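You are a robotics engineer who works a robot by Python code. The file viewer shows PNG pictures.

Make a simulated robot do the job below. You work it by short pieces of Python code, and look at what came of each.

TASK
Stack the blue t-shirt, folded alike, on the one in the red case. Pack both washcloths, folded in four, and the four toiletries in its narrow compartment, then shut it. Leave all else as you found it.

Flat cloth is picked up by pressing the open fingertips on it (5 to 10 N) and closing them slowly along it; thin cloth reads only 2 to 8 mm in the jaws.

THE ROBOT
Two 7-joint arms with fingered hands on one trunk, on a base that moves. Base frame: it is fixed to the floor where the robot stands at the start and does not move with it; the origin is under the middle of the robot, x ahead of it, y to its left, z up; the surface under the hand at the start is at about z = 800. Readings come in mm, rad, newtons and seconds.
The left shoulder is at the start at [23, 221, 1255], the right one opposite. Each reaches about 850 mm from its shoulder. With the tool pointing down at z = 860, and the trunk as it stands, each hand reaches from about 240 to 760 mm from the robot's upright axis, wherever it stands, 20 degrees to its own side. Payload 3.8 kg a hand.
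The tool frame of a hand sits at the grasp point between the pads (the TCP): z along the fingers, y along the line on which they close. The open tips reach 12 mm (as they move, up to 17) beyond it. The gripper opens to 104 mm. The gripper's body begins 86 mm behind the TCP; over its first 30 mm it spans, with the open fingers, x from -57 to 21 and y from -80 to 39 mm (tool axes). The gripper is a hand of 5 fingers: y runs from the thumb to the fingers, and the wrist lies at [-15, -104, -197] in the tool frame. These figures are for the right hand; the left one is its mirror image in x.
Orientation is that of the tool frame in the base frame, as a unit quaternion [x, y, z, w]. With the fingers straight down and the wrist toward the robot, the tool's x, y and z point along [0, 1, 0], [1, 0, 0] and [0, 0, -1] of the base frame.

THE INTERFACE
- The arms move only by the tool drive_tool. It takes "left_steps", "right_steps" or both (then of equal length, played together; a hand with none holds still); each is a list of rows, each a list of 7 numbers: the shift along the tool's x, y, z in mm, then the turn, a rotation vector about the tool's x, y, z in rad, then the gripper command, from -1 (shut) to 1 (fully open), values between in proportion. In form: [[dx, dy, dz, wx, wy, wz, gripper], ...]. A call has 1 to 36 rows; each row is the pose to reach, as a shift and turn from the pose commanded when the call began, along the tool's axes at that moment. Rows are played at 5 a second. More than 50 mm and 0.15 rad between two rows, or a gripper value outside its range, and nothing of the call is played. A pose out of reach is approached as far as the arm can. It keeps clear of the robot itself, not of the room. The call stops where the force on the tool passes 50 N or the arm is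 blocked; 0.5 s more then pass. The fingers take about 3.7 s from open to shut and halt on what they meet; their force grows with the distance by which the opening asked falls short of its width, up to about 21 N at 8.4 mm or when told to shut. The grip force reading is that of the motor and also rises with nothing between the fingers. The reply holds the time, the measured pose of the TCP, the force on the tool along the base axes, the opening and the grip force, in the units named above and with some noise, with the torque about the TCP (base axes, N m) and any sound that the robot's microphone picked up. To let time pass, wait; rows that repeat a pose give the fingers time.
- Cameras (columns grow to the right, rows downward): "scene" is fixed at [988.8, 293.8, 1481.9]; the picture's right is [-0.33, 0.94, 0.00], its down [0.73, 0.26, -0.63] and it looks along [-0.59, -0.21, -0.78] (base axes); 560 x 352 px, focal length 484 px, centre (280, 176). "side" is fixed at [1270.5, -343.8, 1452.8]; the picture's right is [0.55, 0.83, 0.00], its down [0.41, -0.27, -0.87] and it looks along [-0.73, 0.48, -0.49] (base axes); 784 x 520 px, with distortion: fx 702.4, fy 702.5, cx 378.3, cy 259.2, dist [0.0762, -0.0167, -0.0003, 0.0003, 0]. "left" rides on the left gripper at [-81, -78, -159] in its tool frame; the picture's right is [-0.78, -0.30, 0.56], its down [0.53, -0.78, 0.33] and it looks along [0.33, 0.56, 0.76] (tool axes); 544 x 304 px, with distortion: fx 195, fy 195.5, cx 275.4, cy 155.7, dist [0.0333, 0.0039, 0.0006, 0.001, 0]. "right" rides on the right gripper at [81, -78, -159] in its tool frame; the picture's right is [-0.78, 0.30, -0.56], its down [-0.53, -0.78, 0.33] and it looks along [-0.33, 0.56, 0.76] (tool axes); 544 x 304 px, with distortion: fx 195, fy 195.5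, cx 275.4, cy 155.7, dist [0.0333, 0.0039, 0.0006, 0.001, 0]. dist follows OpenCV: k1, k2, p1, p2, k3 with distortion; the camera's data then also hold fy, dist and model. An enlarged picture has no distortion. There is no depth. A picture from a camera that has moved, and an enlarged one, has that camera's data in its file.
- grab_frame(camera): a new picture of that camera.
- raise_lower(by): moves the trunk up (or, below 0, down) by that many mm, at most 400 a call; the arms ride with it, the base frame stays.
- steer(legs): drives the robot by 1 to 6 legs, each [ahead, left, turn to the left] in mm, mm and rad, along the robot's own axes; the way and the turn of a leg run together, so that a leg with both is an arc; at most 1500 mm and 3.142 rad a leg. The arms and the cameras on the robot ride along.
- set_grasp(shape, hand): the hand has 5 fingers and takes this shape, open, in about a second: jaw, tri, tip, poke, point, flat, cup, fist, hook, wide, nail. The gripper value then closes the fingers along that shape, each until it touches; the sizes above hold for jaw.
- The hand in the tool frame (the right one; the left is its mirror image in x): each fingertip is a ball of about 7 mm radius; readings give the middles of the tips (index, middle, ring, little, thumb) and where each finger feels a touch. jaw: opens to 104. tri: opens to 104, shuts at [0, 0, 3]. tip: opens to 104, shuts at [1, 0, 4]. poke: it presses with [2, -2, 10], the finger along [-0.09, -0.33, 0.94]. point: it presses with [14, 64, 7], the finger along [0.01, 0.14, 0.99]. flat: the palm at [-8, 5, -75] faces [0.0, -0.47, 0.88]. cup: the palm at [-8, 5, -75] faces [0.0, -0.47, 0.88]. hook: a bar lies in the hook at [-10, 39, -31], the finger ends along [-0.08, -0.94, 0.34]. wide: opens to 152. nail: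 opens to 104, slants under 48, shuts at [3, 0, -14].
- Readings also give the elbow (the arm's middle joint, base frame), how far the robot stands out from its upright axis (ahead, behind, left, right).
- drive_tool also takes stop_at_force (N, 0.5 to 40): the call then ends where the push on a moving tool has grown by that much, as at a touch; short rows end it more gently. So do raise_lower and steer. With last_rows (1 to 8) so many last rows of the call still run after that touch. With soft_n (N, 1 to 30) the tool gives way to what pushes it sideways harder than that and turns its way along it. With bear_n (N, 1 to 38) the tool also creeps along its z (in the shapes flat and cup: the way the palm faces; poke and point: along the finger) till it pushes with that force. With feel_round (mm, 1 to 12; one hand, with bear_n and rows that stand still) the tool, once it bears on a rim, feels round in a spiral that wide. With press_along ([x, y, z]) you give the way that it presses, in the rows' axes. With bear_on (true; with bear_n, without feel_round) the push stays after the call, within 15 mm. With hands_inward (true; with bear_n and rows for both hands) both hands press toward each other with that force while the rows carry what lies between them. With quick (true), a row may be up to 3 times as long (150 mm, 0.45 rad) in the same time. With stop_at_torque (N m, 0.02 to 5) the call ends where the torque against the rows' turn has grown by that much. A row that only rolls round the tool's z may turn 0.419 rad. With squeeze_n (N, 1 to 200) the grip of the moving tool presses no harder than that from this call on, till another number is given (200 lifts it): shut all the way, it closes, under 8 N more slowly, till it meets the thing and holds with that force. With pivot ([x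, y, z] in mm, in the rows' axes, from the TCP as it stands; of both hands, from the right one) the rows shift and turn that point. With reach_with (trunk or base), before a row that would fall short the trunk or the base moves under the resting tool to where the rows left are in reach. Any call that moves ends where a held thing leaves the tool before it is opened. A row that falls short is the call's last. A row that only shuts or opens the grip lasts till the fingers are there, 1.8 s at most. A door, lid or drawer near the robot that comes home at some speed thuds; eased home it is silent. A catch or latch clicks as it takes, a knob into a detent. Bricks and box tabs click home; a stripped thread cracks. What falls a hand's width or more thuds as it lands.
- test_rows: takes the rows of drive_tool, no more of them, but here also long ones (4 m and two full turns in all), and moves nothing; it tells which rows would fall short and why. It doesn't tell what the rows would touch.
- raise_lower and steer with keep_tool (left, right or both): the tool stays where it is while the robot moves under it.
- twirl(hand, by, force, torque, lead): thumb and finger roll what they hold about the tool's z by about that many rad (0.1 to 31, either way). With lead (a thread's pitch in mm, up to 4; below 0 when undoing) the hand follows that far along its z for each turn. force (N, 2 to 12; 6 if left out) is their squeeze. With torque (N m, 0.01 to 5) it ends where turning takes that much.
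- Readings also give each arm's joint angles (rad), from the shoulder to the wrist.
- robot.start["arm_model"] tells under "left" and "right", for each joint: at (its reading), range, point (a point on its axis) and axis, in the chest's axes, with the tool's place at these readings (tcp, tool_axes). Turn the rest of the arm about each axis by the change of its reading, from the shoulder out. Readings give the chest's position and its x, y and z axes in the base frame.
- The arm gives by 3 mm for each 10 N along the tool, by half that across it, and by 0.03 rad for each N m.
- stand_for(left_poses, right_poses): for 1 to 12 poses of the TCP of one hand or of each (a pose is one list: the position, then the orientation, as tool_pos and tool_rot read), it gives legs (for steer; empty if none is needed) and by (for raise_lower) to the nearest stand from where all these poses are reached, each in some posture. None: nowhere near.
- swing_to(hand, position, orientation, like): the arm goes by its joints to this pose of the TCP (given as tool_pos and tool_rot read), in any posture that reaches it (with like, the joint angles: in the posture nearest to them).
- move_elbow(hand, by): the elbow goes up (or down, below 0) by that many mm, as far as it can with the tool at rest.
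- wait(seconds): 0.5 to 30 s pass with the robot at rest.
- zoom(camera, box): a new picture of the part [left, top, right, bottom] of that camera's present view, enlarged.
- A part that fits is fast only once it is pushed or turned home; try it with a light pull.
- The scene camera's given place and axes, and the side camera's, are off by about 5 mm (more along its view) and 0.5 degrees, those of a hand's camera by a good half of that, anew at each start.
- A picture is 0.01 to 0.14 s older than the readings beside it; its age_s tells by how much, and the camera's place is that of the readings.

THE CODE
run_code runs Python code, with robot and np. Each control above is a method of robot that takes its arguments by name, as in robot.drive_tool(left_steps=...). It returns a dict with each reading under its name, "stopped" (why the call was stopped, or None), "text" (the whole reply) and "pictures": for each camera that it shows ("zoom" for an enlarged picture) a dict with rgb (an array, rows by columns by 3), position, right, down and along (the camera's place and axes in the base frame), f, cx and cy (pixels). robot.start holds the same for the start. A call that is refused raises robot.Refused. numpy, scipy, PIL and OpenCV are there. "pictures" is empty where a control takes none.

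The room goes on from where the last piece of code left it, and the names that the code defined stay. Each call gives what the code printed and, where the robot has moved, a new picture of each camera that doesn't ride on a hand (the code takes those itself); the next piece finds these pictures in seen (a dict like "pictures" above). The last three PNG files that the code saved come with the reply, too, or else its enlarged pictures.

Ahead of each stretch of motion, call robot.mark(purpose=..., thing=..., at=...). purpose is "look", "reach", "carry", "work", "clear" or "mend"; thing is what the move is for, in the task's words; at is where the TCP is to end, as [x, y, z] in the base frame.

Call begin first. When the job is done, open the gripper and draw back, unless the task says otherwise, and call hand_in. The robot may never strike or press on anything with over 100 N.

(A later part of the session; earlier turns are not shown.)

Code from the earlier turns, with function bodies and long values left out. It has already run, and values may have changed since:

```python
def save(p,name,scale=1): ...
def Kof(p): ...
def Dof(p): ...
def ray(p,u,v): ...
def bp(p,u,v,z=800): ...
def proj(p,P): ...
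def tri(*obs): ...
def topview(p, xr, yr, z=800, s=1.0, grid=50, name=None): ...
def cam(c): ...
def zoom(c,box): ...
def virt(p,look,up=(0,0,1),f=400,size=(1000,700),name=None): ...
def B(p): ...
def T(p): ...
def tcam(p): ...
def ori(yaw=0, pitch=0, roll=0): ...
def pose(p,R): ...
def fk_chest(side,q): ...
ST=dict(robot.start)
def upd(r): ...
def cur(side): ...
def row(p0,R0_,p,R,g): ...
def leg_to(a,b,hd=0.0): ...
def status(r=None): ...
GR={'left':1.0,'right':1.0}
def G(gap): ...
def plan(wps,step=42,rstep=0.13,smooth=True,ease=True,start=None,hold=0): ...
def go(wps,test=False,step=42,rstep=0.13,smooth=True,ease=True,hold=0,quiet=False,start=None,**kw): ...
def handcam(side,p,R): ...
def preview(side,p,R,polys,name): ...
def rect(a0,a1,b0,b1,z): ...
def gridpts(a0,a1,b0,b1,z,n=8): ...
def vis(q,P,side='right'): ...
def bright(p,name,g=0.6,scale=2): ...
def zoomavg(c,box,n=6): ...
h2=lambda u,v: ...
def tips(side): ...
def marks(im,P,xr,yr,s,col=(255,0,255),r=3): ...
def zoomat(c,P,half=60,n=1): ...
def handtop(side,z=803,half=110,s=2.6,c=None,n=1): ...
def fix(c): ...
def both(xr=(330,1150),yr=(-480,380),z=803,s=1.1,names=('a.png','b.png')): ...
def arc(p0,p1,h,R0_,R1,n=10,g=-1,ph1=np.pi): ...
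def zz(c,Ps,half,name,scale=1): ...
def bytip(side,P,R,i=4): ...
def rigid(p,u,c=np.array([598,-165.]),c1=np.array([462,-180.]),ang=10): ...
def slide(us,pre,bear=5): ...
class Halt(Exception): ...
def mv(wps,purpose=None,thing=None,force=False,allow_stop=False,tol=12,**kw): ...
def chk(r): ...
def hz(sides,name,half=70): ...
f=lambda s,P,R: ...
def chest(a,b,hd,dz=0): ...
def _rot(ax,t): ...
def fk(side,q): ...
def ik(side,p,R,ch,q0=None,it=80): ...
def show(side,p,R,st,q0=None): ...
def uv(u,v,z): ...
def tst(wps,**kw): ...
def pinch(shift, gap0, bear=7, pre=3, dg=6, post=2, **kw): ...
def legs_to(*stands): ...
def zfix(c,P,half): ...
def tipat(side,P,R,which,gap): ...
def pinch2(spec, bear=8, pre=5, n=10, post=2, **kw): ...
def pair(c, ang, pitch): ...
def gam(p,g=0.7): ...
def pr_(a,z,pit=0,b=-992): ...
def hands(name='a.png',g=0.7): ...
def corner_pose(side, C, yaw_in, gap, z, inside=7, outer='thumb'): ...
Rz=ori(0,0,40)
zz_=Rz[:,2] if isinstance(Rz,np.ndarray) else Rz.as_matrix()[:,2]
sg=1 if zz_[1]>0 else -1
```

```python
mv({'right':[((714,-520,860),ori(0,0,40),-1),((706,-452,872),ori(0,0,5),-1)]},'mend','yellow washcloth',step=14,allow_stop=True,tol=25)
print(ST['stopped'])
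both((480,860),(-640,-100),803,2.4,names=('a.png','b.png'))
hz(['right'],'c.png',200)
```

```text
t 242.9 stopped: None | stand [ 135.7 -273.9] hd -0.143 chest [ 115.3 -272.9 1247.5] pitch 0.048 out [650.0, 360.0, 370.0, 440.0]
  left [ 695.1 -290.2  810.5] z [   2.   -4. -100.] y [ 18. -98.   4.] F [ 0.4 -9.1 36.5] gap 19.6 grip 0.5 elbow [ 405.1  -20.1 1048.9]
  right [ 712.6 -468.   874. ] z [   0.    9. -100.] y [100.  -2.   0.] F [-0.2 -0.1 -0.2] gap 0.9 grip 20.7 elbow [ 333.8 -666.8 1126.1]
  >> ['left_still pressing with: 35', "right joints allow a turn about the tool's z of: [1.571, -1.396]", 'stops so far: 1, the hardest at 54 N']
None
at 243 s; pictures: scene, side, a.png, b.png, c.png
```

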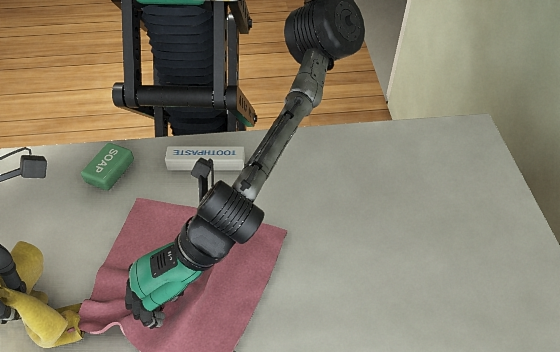

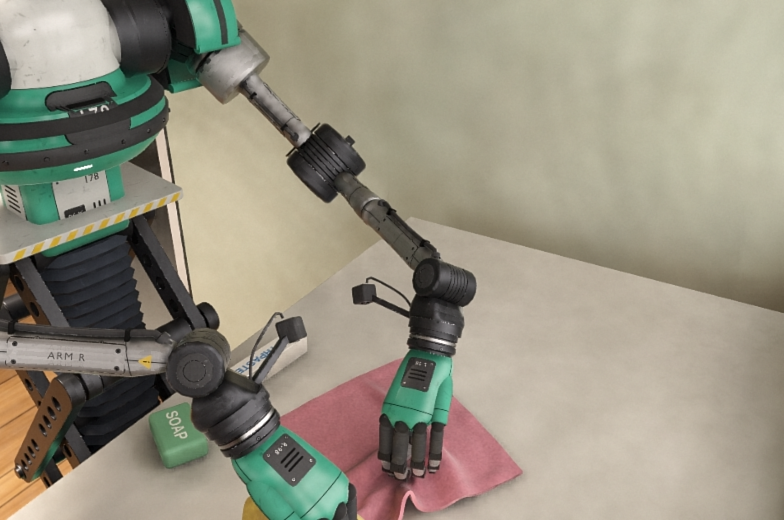

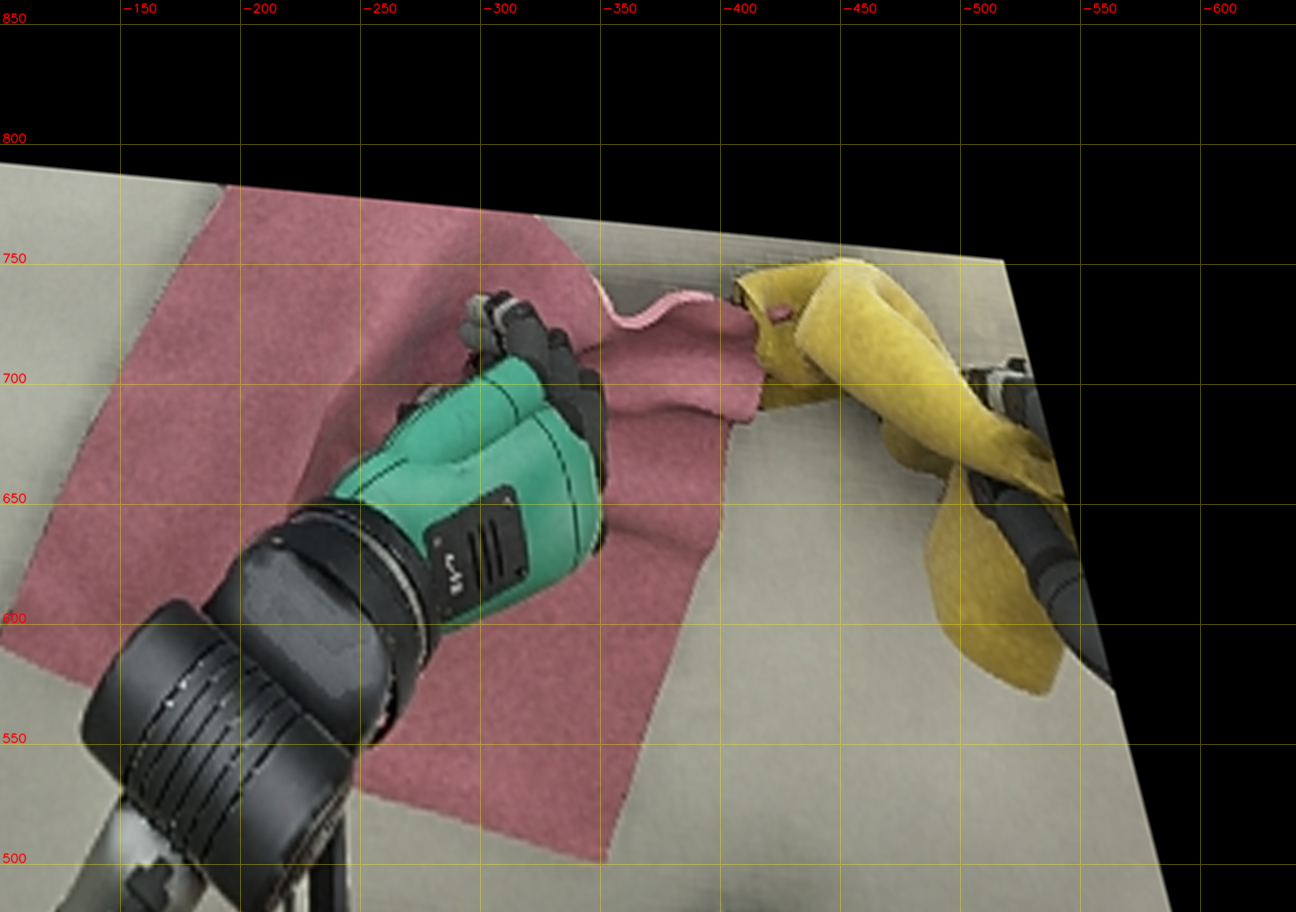

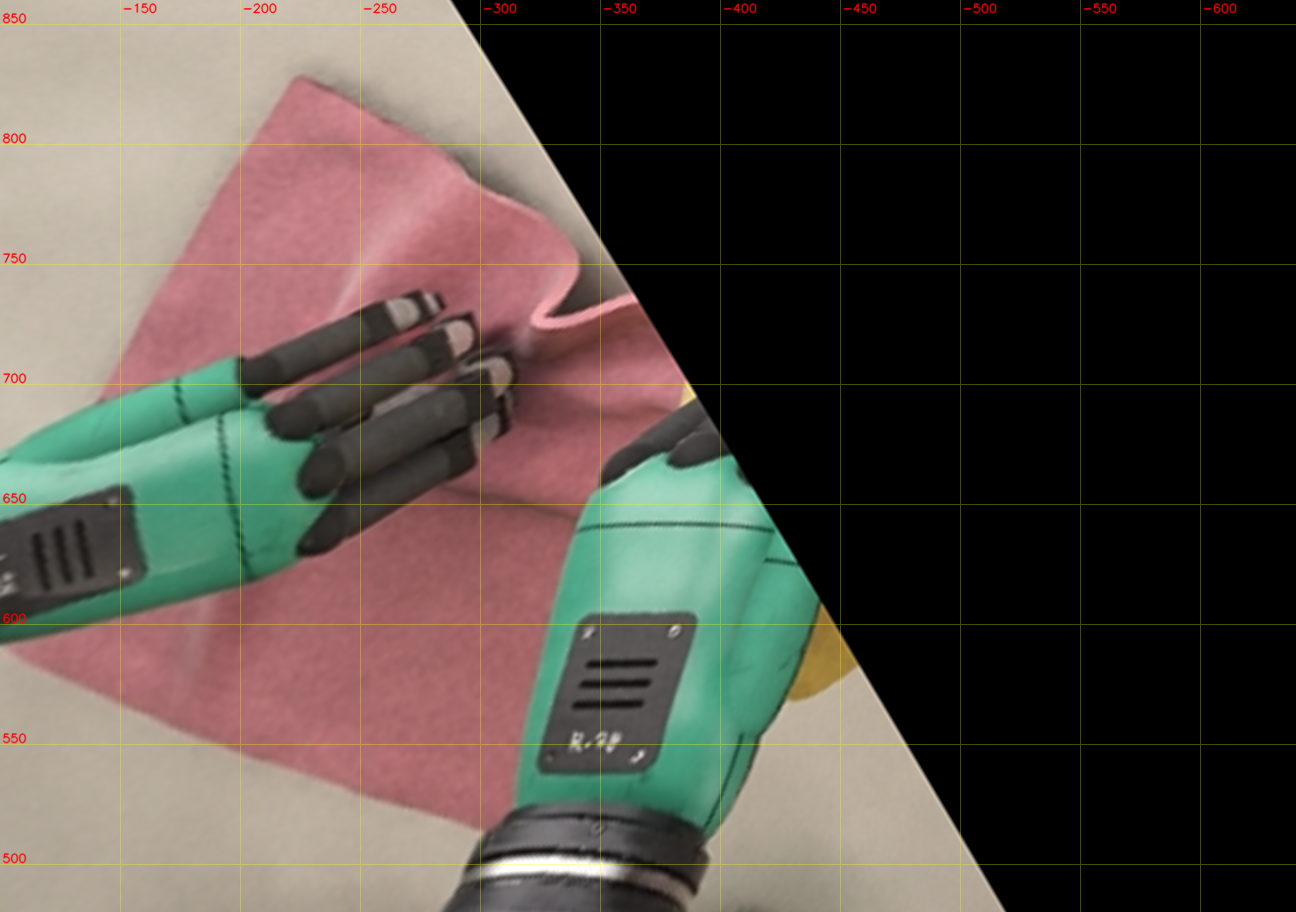

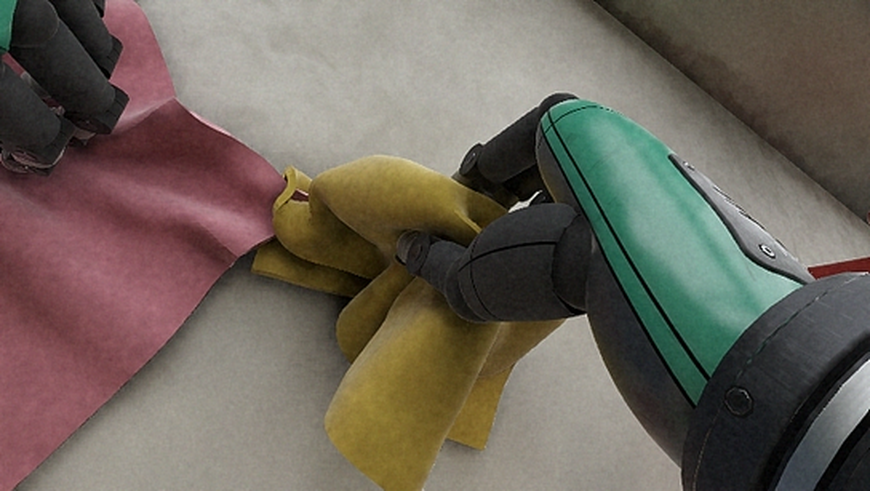

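```python
mv({'left':[((695,-289,850),ori(-75,0,0),G(24)),((700,-200,885),ori(-20,0,0),G(40))]},'reach','pink washcloth',step=30,allow_stop=True,tol=25)
assert not ST['stopped']
robot.mark(purpose='reach',thing='pink washcloth',at=list(map(float,B(np.array([700,-190,812.])))))
r=robot.steer(legs=legs_to((136,-150,-4)),keep_tool='right'); upd(r); status()
both((400,900),(-640,100),803,1.8,names=('a.png','b.png'))
```

```text
t 245.6 stopped: None | stand [ 135.7 -273.9] hd -0.143 chest [ 119.6 -271.8 1247.6] pitch 0.052 out [660.0, 360.0, 440.0, 440.0]
  left [ 698.7 -191.9  864.8] z [  -1.    3. -100.] y [ 94. -34.  -2.] F [ 1.9 -0.7 -0.9] gap 39.0 grip 0.1 elbow [ 351.8   55.2 1029. ]
  right [ 715.3 -466.8  872.1] z [   0.    9. -100.] y [100.  -2.  -0.] F [-0.  -0.1  0. ] gap 0.9 grip 20.8 elbow [ 333.8 -666.8 1126.1]
  >> ["left joints allow a turn about the tool's z of: [1.92, -2.269]", 'stops so far: 1, the hardest at 54 N']
t 248.7 stopped: None | stand [ 136.  -151.3] hd -0.076 chest [ 120.  -150.4 1246.7] pitch 0.052 out [650.0, 360.0, 440.0, 500.0]
  left [691.9 -28.9 864.5] z [  -2.    3. -100.] y [ 96. -27.  -2.] F [ 1.8  0.4 -1. ] gap 39.0 grip 0.1 elbow [ 328.8  193.9 1028.9]
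  right [ 715.  -468.5  871.9] z [   0.    9. -100.] y [100.  -2.   0.] F [-0.2 -0.4 -0.1] gap 0.9 grip 20.7 elbow [ 305.9 -597.9 1148. ]
at 249 s; pictures: scene, side, a.png, b.png
```

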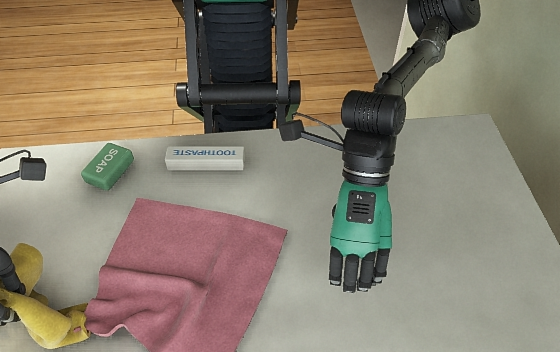

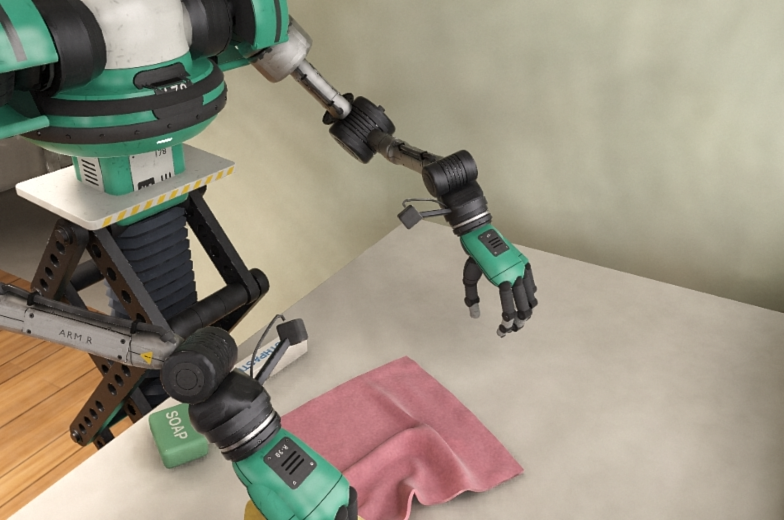

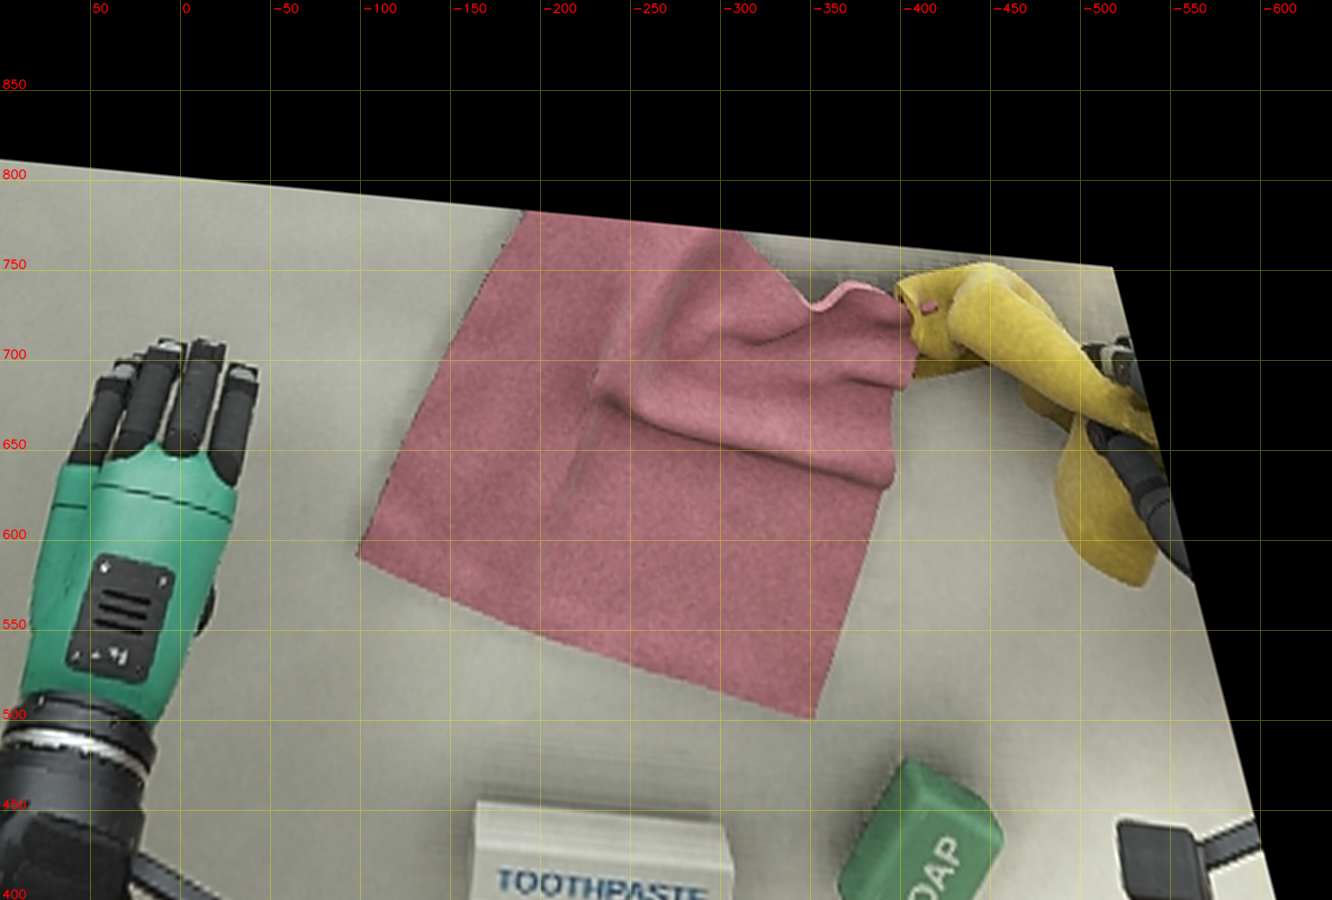

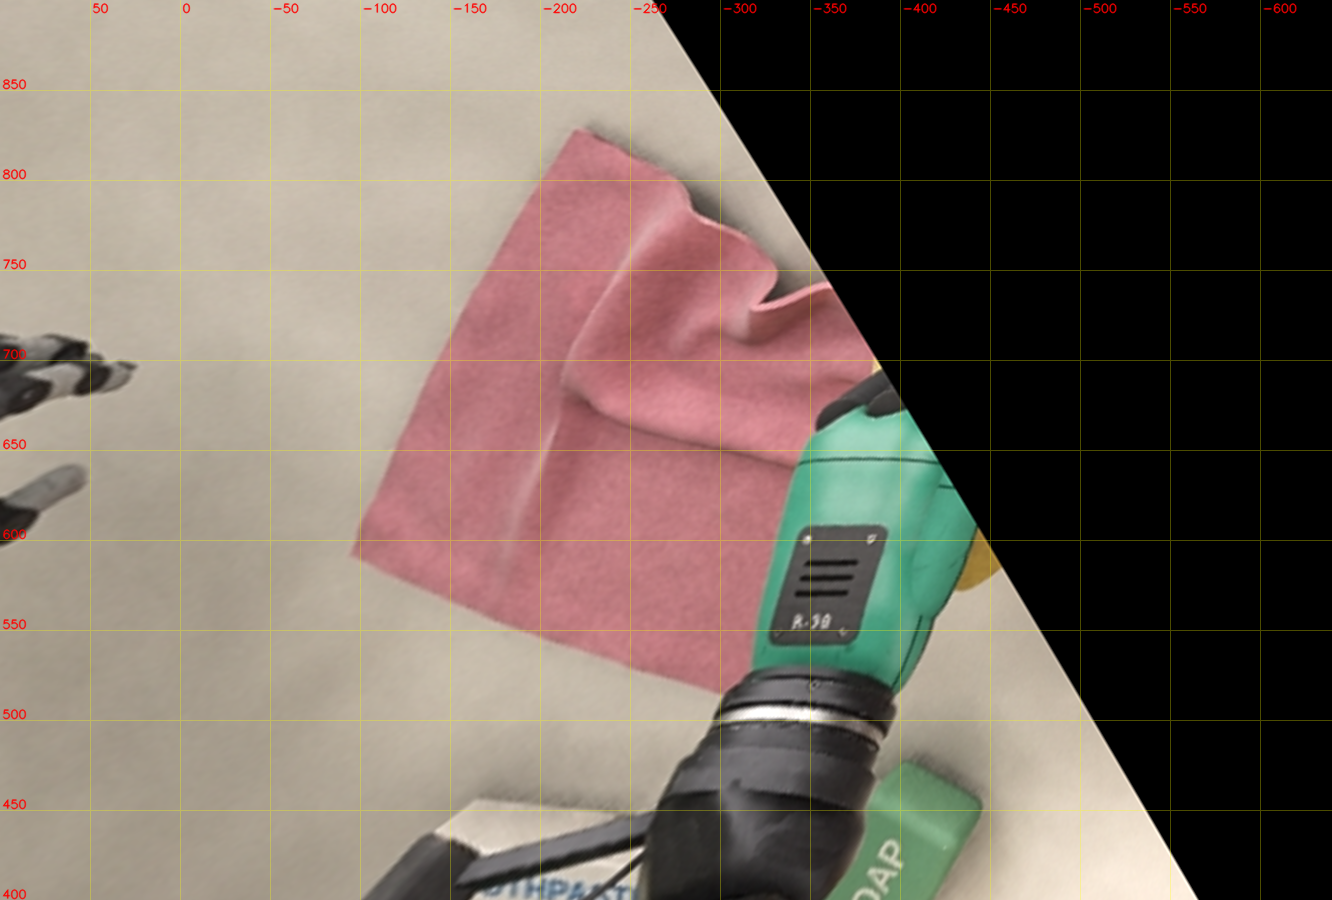

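```python
mv({'left':[((690,-150,850),ori(-25,0,0),G(70)),((690,-190,822),ori(-25,0,0),G(70)),((690,-191,810),ori(-25,0,0),G(70))]},'reach','pink washcloth',step=30)
print(tips('left'))
```

```text
t 251.2 stopped: None | stand [ 136.  -151.3] hd -0.076 chest [ 118.8 -149.6 1246.8] pitch 0.051 out [650.0, 360.0, 350.0, 500.0]
  left [ 690.6 -191.   812.7] z [   0.    0. -100.] y [ 91. -42.   0.] F [2.1 0.5 3.5] gap 70.1 grip 0.1 elbow [ 357.2   85.9 1015.9]
  right [ 714.3 -467.6  872.5] z [   0.    9. -100.] y [100.  -2.   0.] F [-0.4 -0.1  0. ] gap 0.9 grip 21.0 elbow [ 306.6 -597.  1148.1]
  >> ["left joints allow a turn about the tool's z of: [1.222, -1.396]", 'stops so far: 1, the hardest at 54 N']
[[ 725.6 -214.5  808.4]
 [ 731.9 -198.5  808.4]
 [ 740.1 -183.2  813.1]
 [ 748.2 -171.8  825.8]
 [ 651.3 -173.   810. ]]
at 251 s; pictures: scene, side
```

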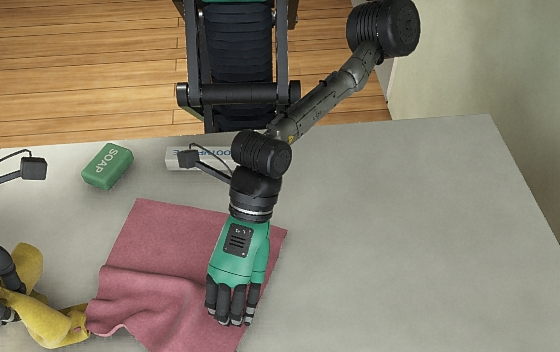

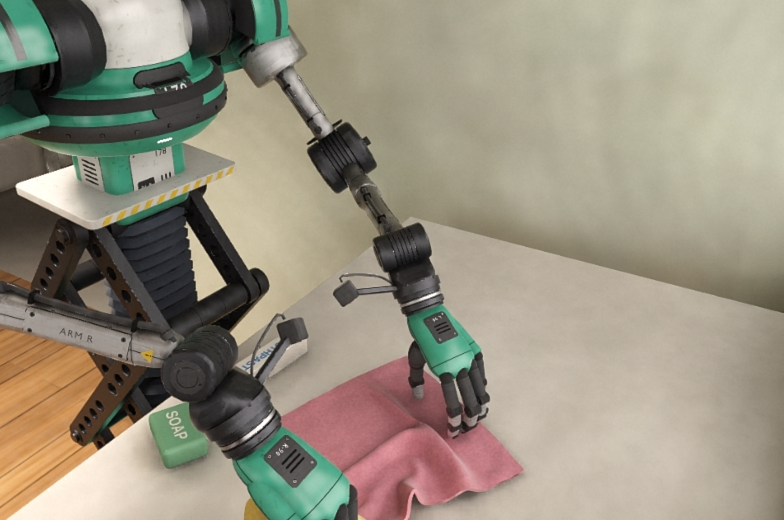

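```python
mv({'left':[((682,-110,811.7),ori(-25,0,0),G(70)),((660,149,811.7),ori(-22,0,0),G(70))],
    'right':[((712,-466,876),ori(0,0,5),-1),((690,-207,880),ori(10,0,0),-1)]},'mend','washcloths',step=22,allow_stop=True)
both((400,900),(-440,320),803,1.8,names=('a.png','b.png'))
hz(['right'],'c.png',200)
```

```text
t 256.3 stopped: None | stand [ 136.1 -151.4] hd -0.076 chest [ 119.4 -150.6 1246.5] pitch 0.052 out [610.0, 360.0, 520.0, 400.0]
  left [662.1 148.1 810.9] z [   0.   -1. -100.] y [ 92. -38.   0.] F [ 3.4 -1.5  4.5] gap 47.3 grip 0.8 elbow [ 262.   291.7 1076.2]
  right [ 687.9 -208.6  881.5] z [  -0.    0. -100.] y [98. 17. -0.] F [ 0.4 -0.3 -0.4] gap 0.9 grip 20.3 elbow [ 379.2 -492.8 1116. ]
  >> ["left joints allow a turn about the tool's z of: [1.571, -2.967]", "right joints allow a turn about the tool's z of: [1.745, -1.745]", 'stops so far: 1, the hardest at 54 N']
at 256 s; pictures: scene, side, a.png, b.png, c.png
```

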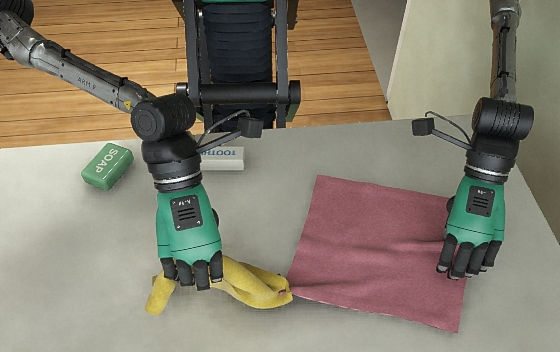

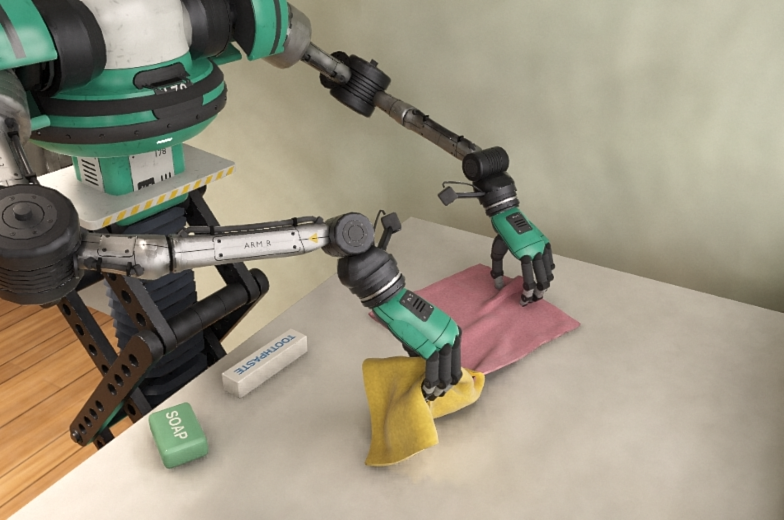

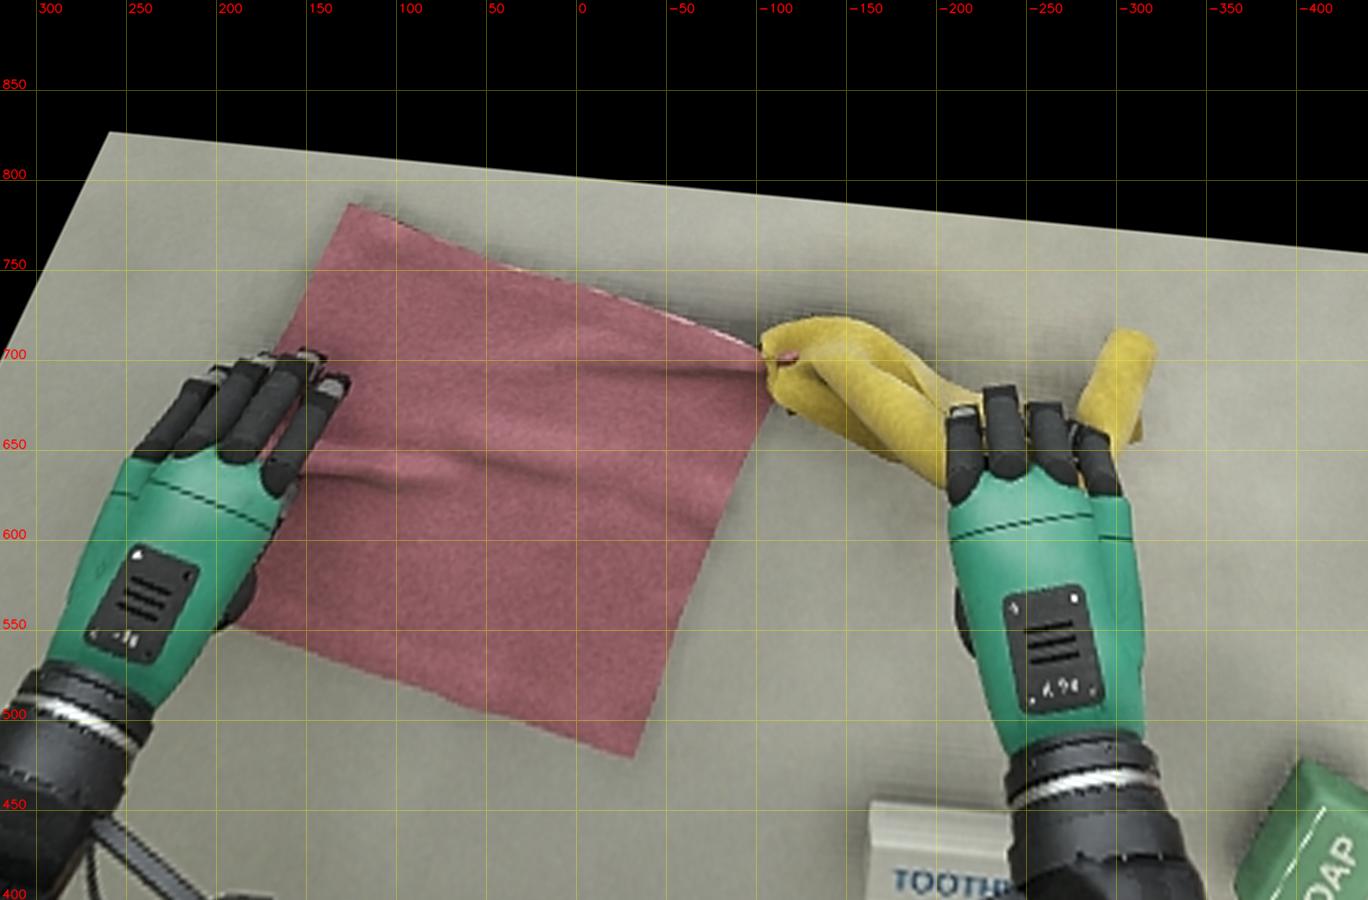

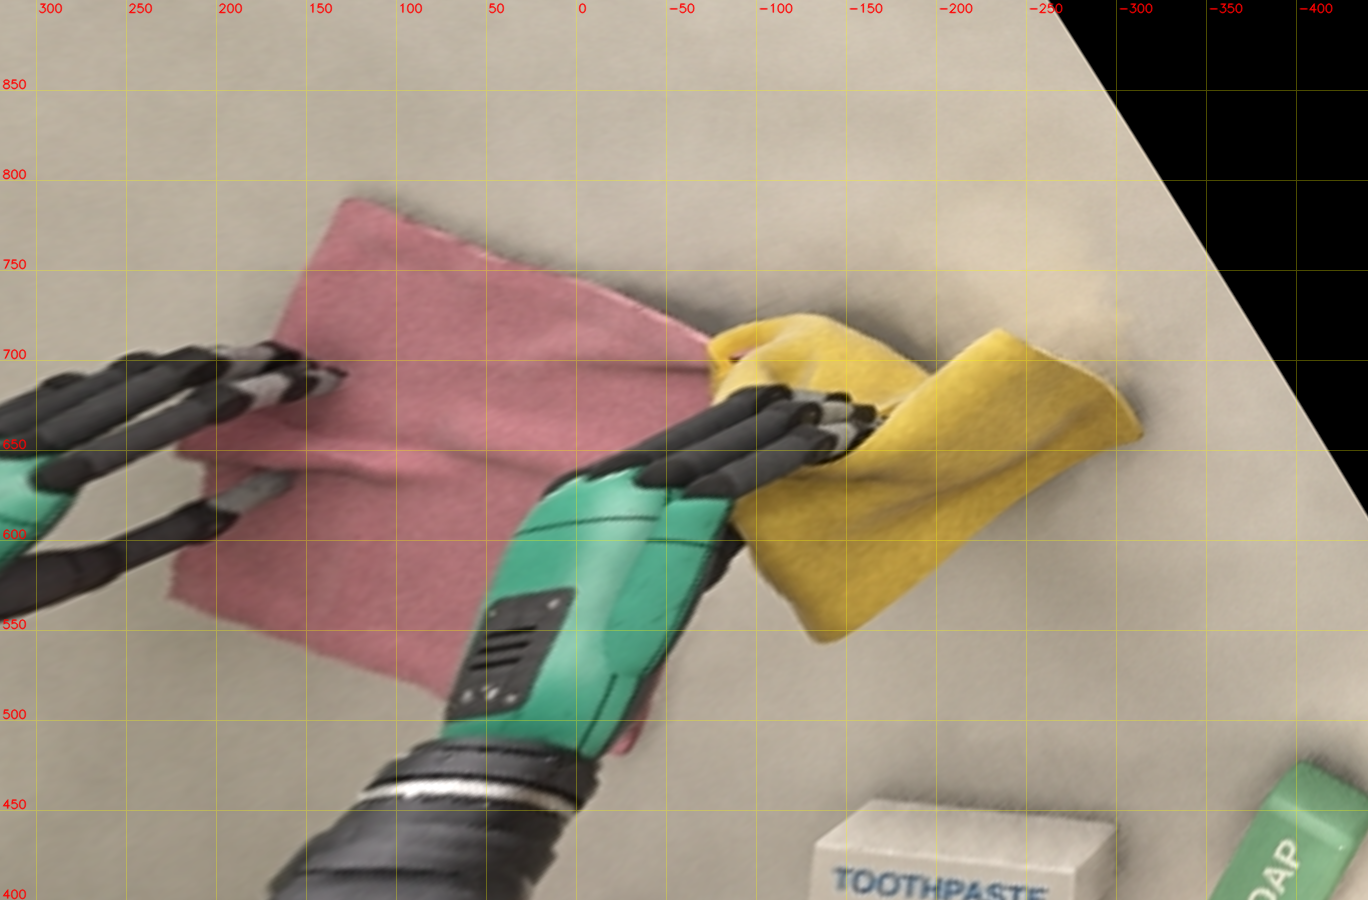

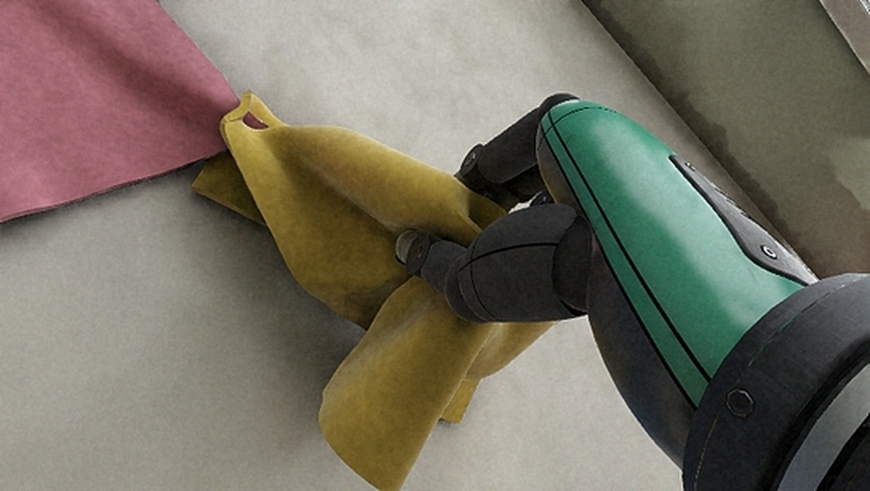

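```python
zz('side',[(680,-215,850)],130,'a.png',scale=1.3)
zz('scene',[(680,-215,850)],130,'b.png',scale=1.8)
save(cam('left'),'c.png',2)
```

```text
at 256 s; pictures: a.png, b.png, c.png
```

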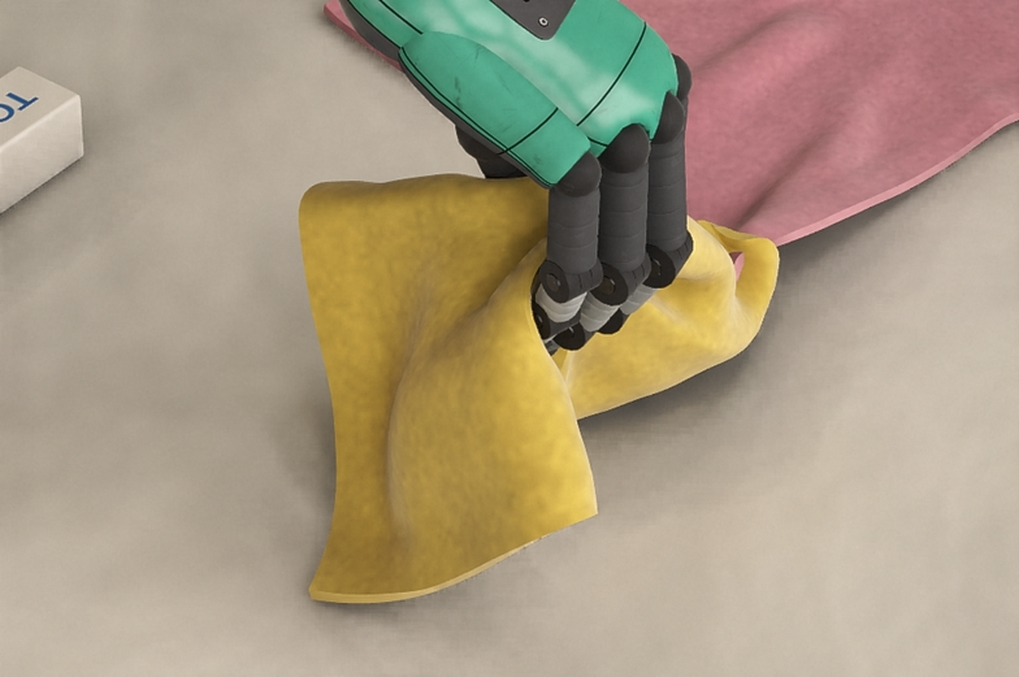

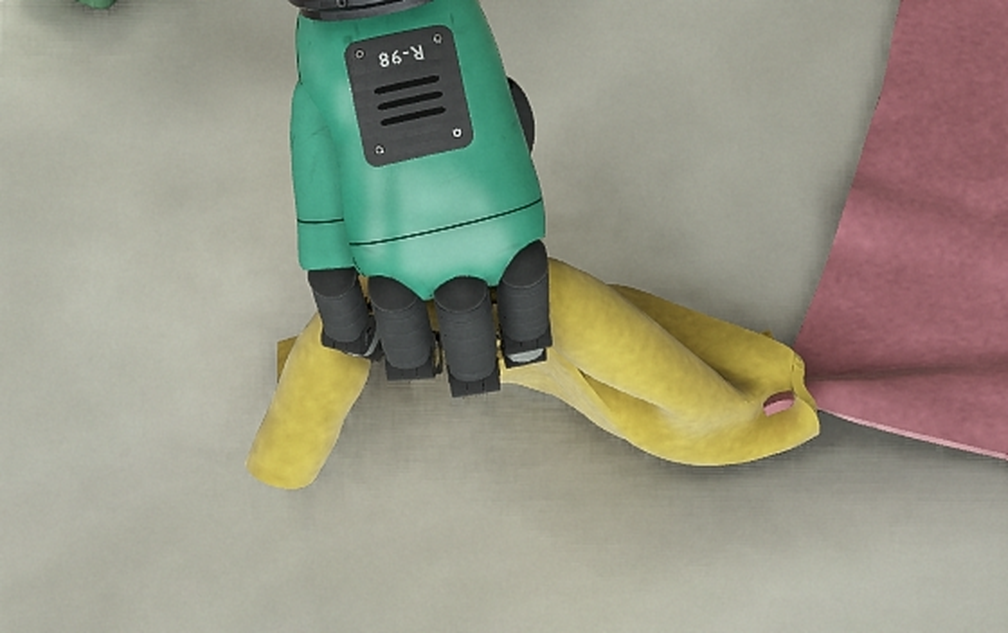

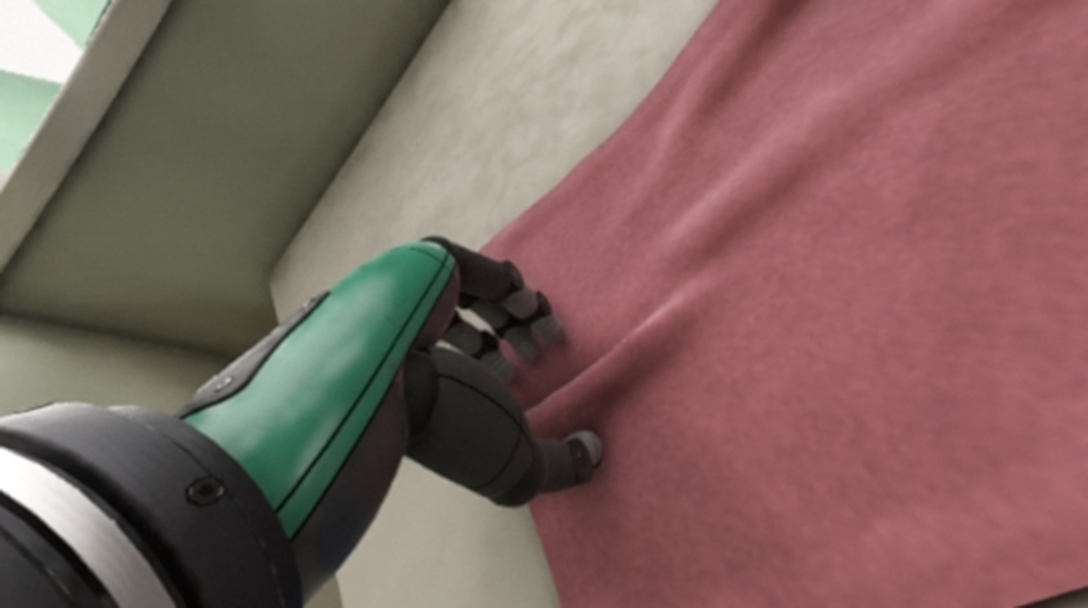

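```python
mv({'right':[((700,-203,858),ori(10,0,0),-1),((728,-200,826),ori(8,0,0),-1)]},'mend','yellow washcloth',step=14,allow_stop=True)
assert not ST['stopped']
mv({'right':[((728,-200,827),ori(8,0,0),G(45)),((728,-200,829),ori(8,0,0),G(75))]},'clear','yellow washcloth',step=1,hold=4,allow_stop=True) if False else None
robot.mark(purpose='clear',thing='yellow washcloth',at=list(map(float,B(np.array([690,-300,930.])))))
r=robot.drive_tool(right_steps=[[0,0,0,0,0,0,G(80)]],left_steps=[[0,0,0,0,0,0,G(70)]]); GR['right']=G(80); upd(r); status()
mv({'right':[((728,-200,880),ori(8,0,0),G(80)),((660,-330,925),ori(10,0,0),G(40))],
    'left':[((662,149,850),ori(-22,0,0),G(70)),((600,10,925),ori(-20,0,0),G(40))]},'reach','yellow washcloth',step=35,allow_stop=True)
both((440,900),(-440,100),803,2.4,names=('a.png','b.png'))
hz(['right'],'c.png',200)
```

```text
t 258.1 stopped: None | stand [ 136.1 -151.4] hd -0.076 chest [ 119.2 -150.4 1246.8] pitch 0.052 out [650.0, 360.0, 520.0, 360.0]
  left [662.  148.1 810.8] z [   0.   -1. -100.] y [ 92. -38.   0.] F [ 2.9 -1.2  4.7] gap 46.7 grip 0.4 elbow [ 262.   291.7 1076.2]
  right [ 727.9 -199.8  826.3] z [   0.   -0. -100.] y [99. 14.  0.] F [-0.6 -0.7  0.8] gap 0.9 grip 21.0 elbow [ 390.3 -444.1 1101.8]
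  >> ["right joints allow a turn about the tool's z of: [1.222, -1.222]", 'stops so far: 1, the hardest at 54 N']
t 259.2 stopped: None | stand [ 136.1 -151.4] hd -0.076 chest [ 119.2 -150.4 1246.8] pitch 0.052 out [670.0, 360.0, 520.0, 360.0]
  left [662.  148.1 810.8] z [   0.   -1. -100.] y [ 92. -38.   0.] F [ 2.6 -1.   5. ] gap 46.7 grip 0.4 elbow [ 262.   291.7 1076.2]
  right [ 727.8 -199.9  826.2] z [   0.   -0. -100.] y [99. 14.  0.] F [ 0.  -0.4  0.1] gap 78.8 grip 0.0 elbow [ 390.3 -444.1 1101.8]
t 261.3 stopped: None | stand [ 136.  -151.4] hd -0.076 chest [ 119.8 -149.8 1247.1] pitch 0.052 out [600.0, 360.0, 530.0, 500.0]
  left [599.9  10.7 922.2] z [  -0.    1. -100.] y [ 94. -34.  -1.] F [ 2.   0.3 -1.3] gap 39.0 grip 0.0 elbow [ 273.9  286.6 1076. ]
  right [ 660.  -330.2  924.6] z [   0.   -0. -100.] y [98. 18.  0.] F [ 0.2 -0.3  0.1] gap 40.5 grip 0.1 elbow [ 320.4 -588.2 1151. ]
  >> ["left joints allow a turn about the tool's z of: [3.491, -1.047]", "right joints allow a turn about the tool's z of: [2.793, -2.269]", 'stops so far: 1, the hardest at 54 N']
at 261 s; pictures: scene, side, a.png, b.png, c.png
```

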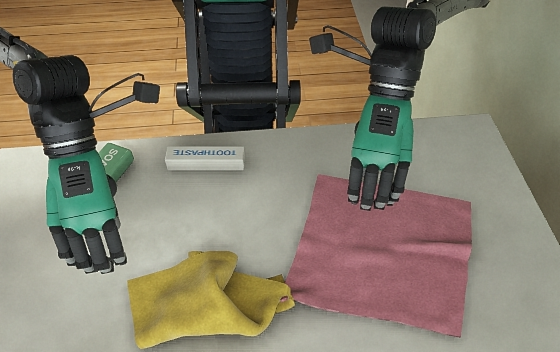

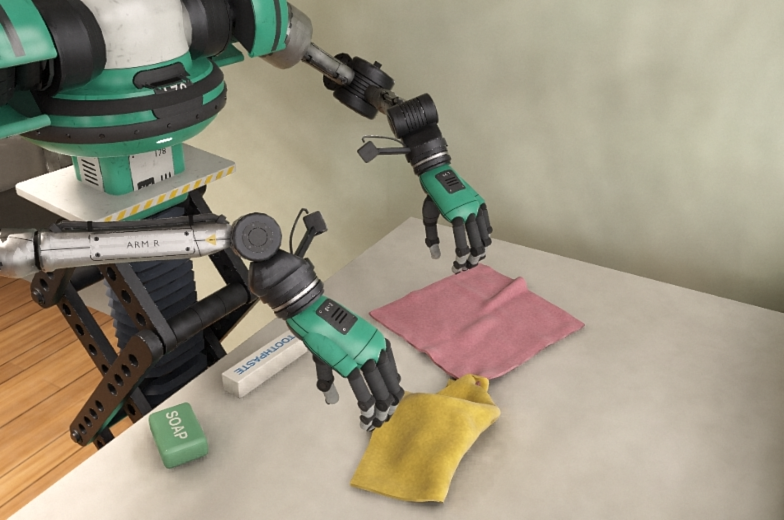

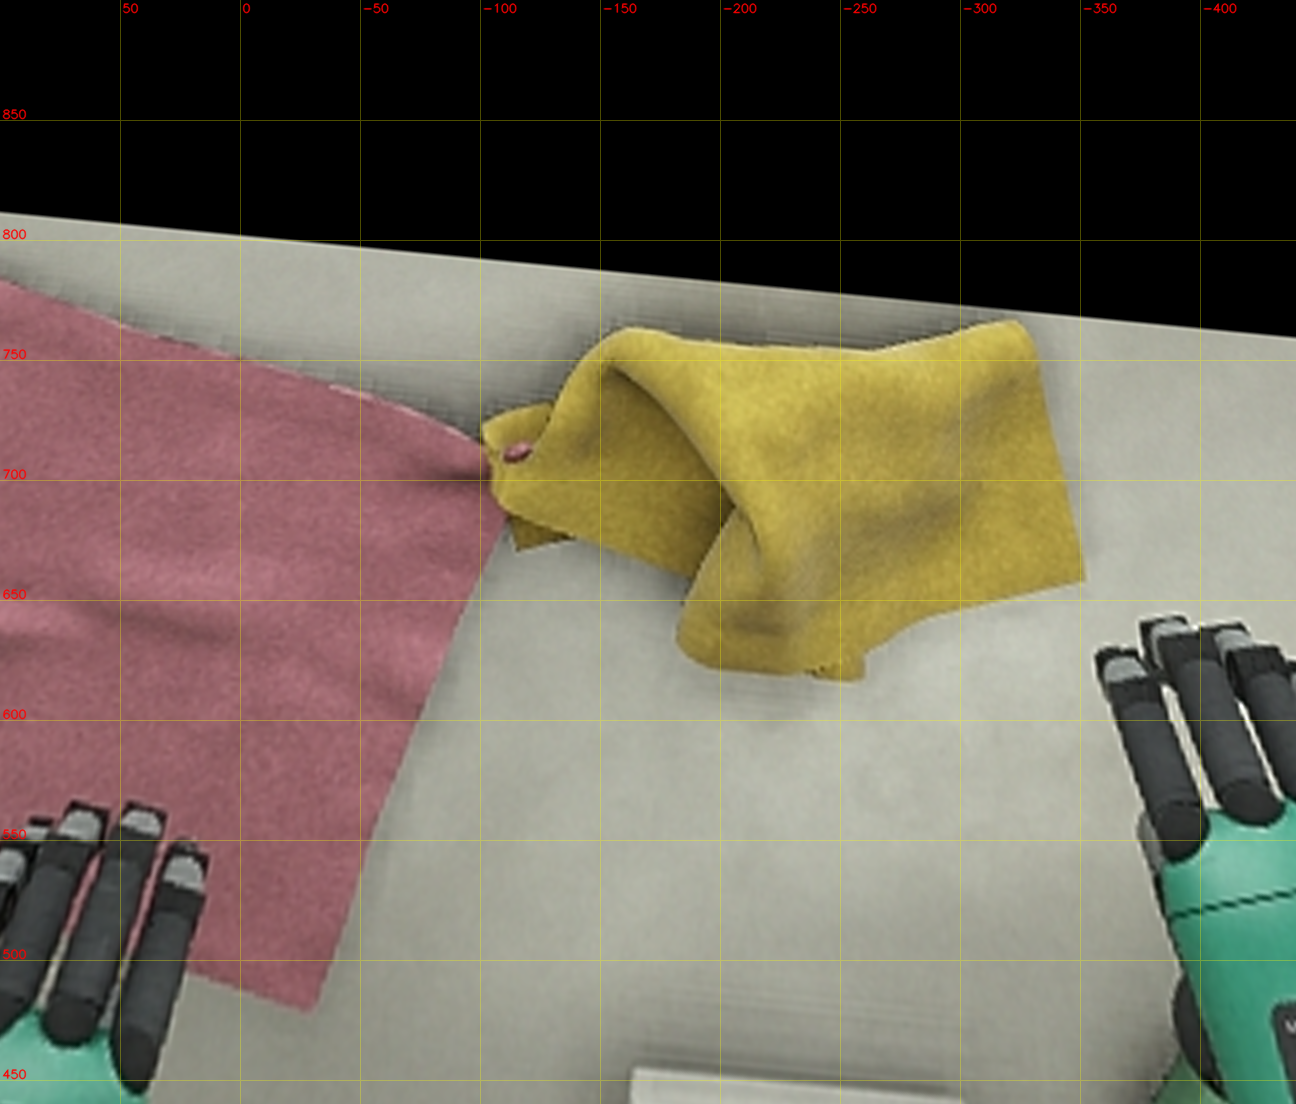

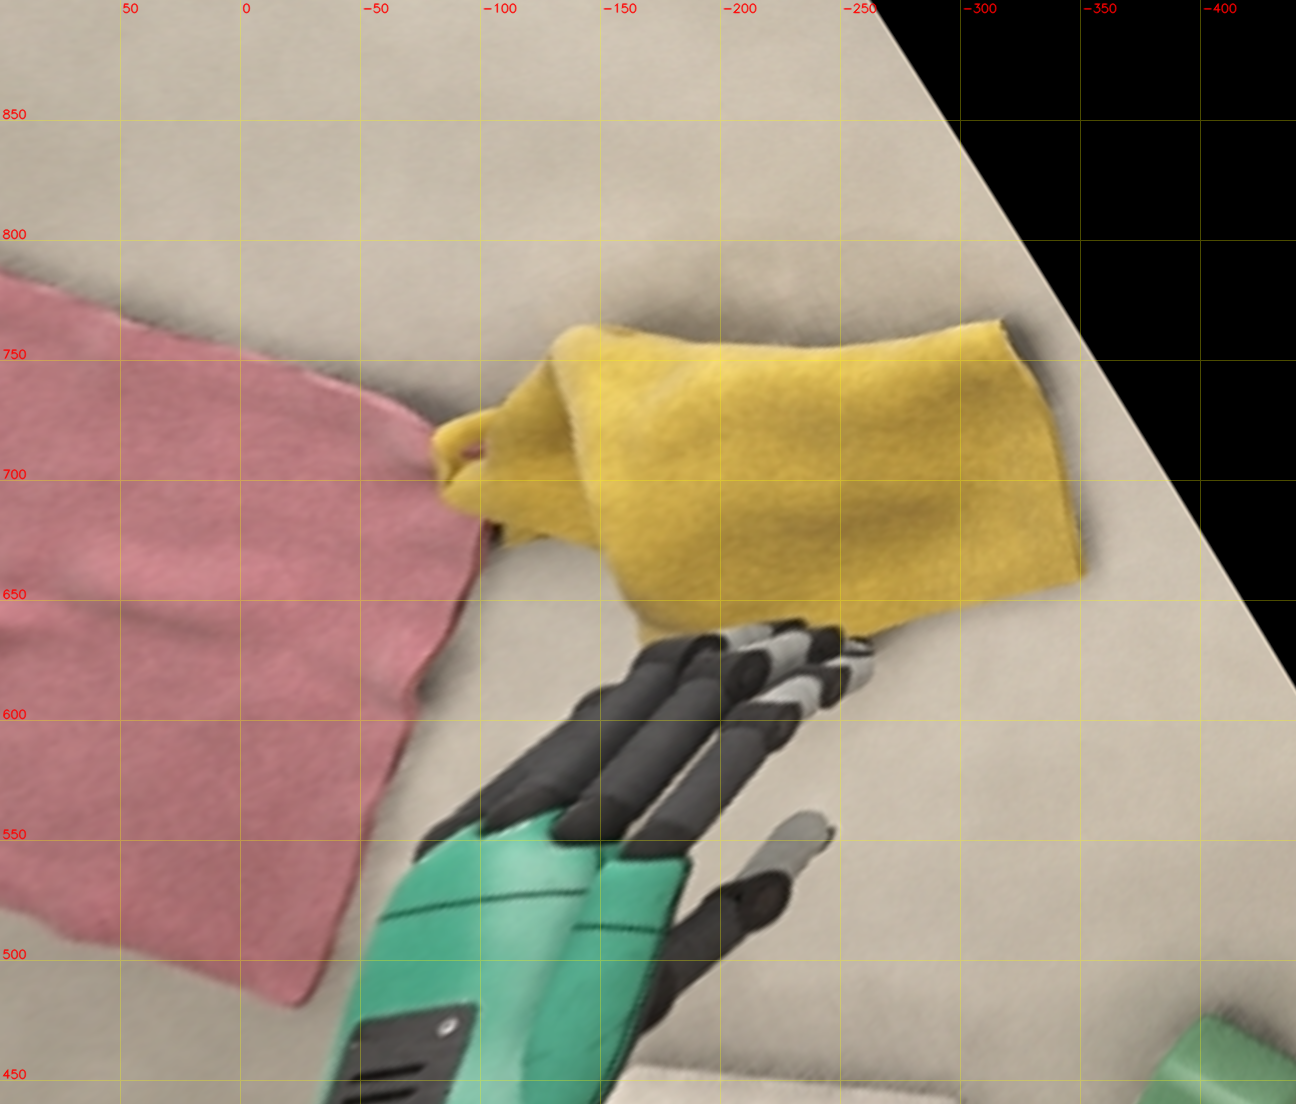

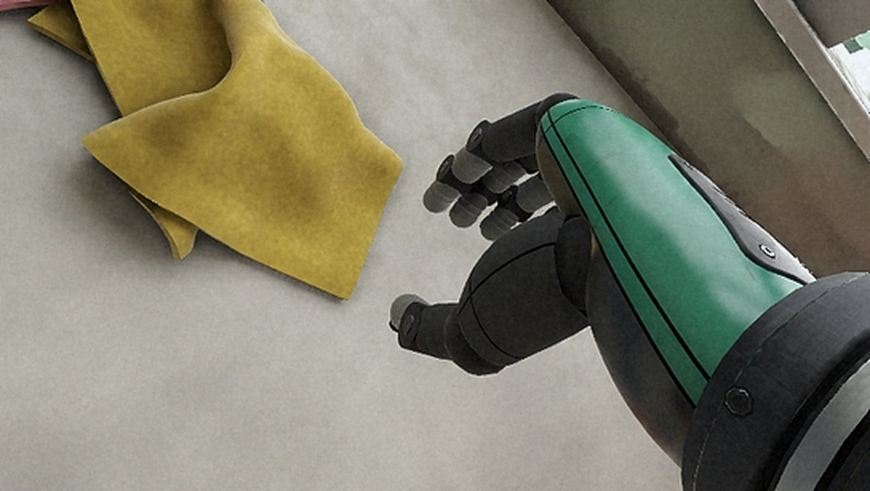

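```python
zz('right',[(640,-225,812)],75,'a.png',scale=2)
zz('left',[(650,-200,812)],110,'b.png',scale=2)
zz('side',[(720,-280,812)],90,'c.png',scale=1.3)
```

```text
at 261 s; pictures: a.png, b.png, c.png
```

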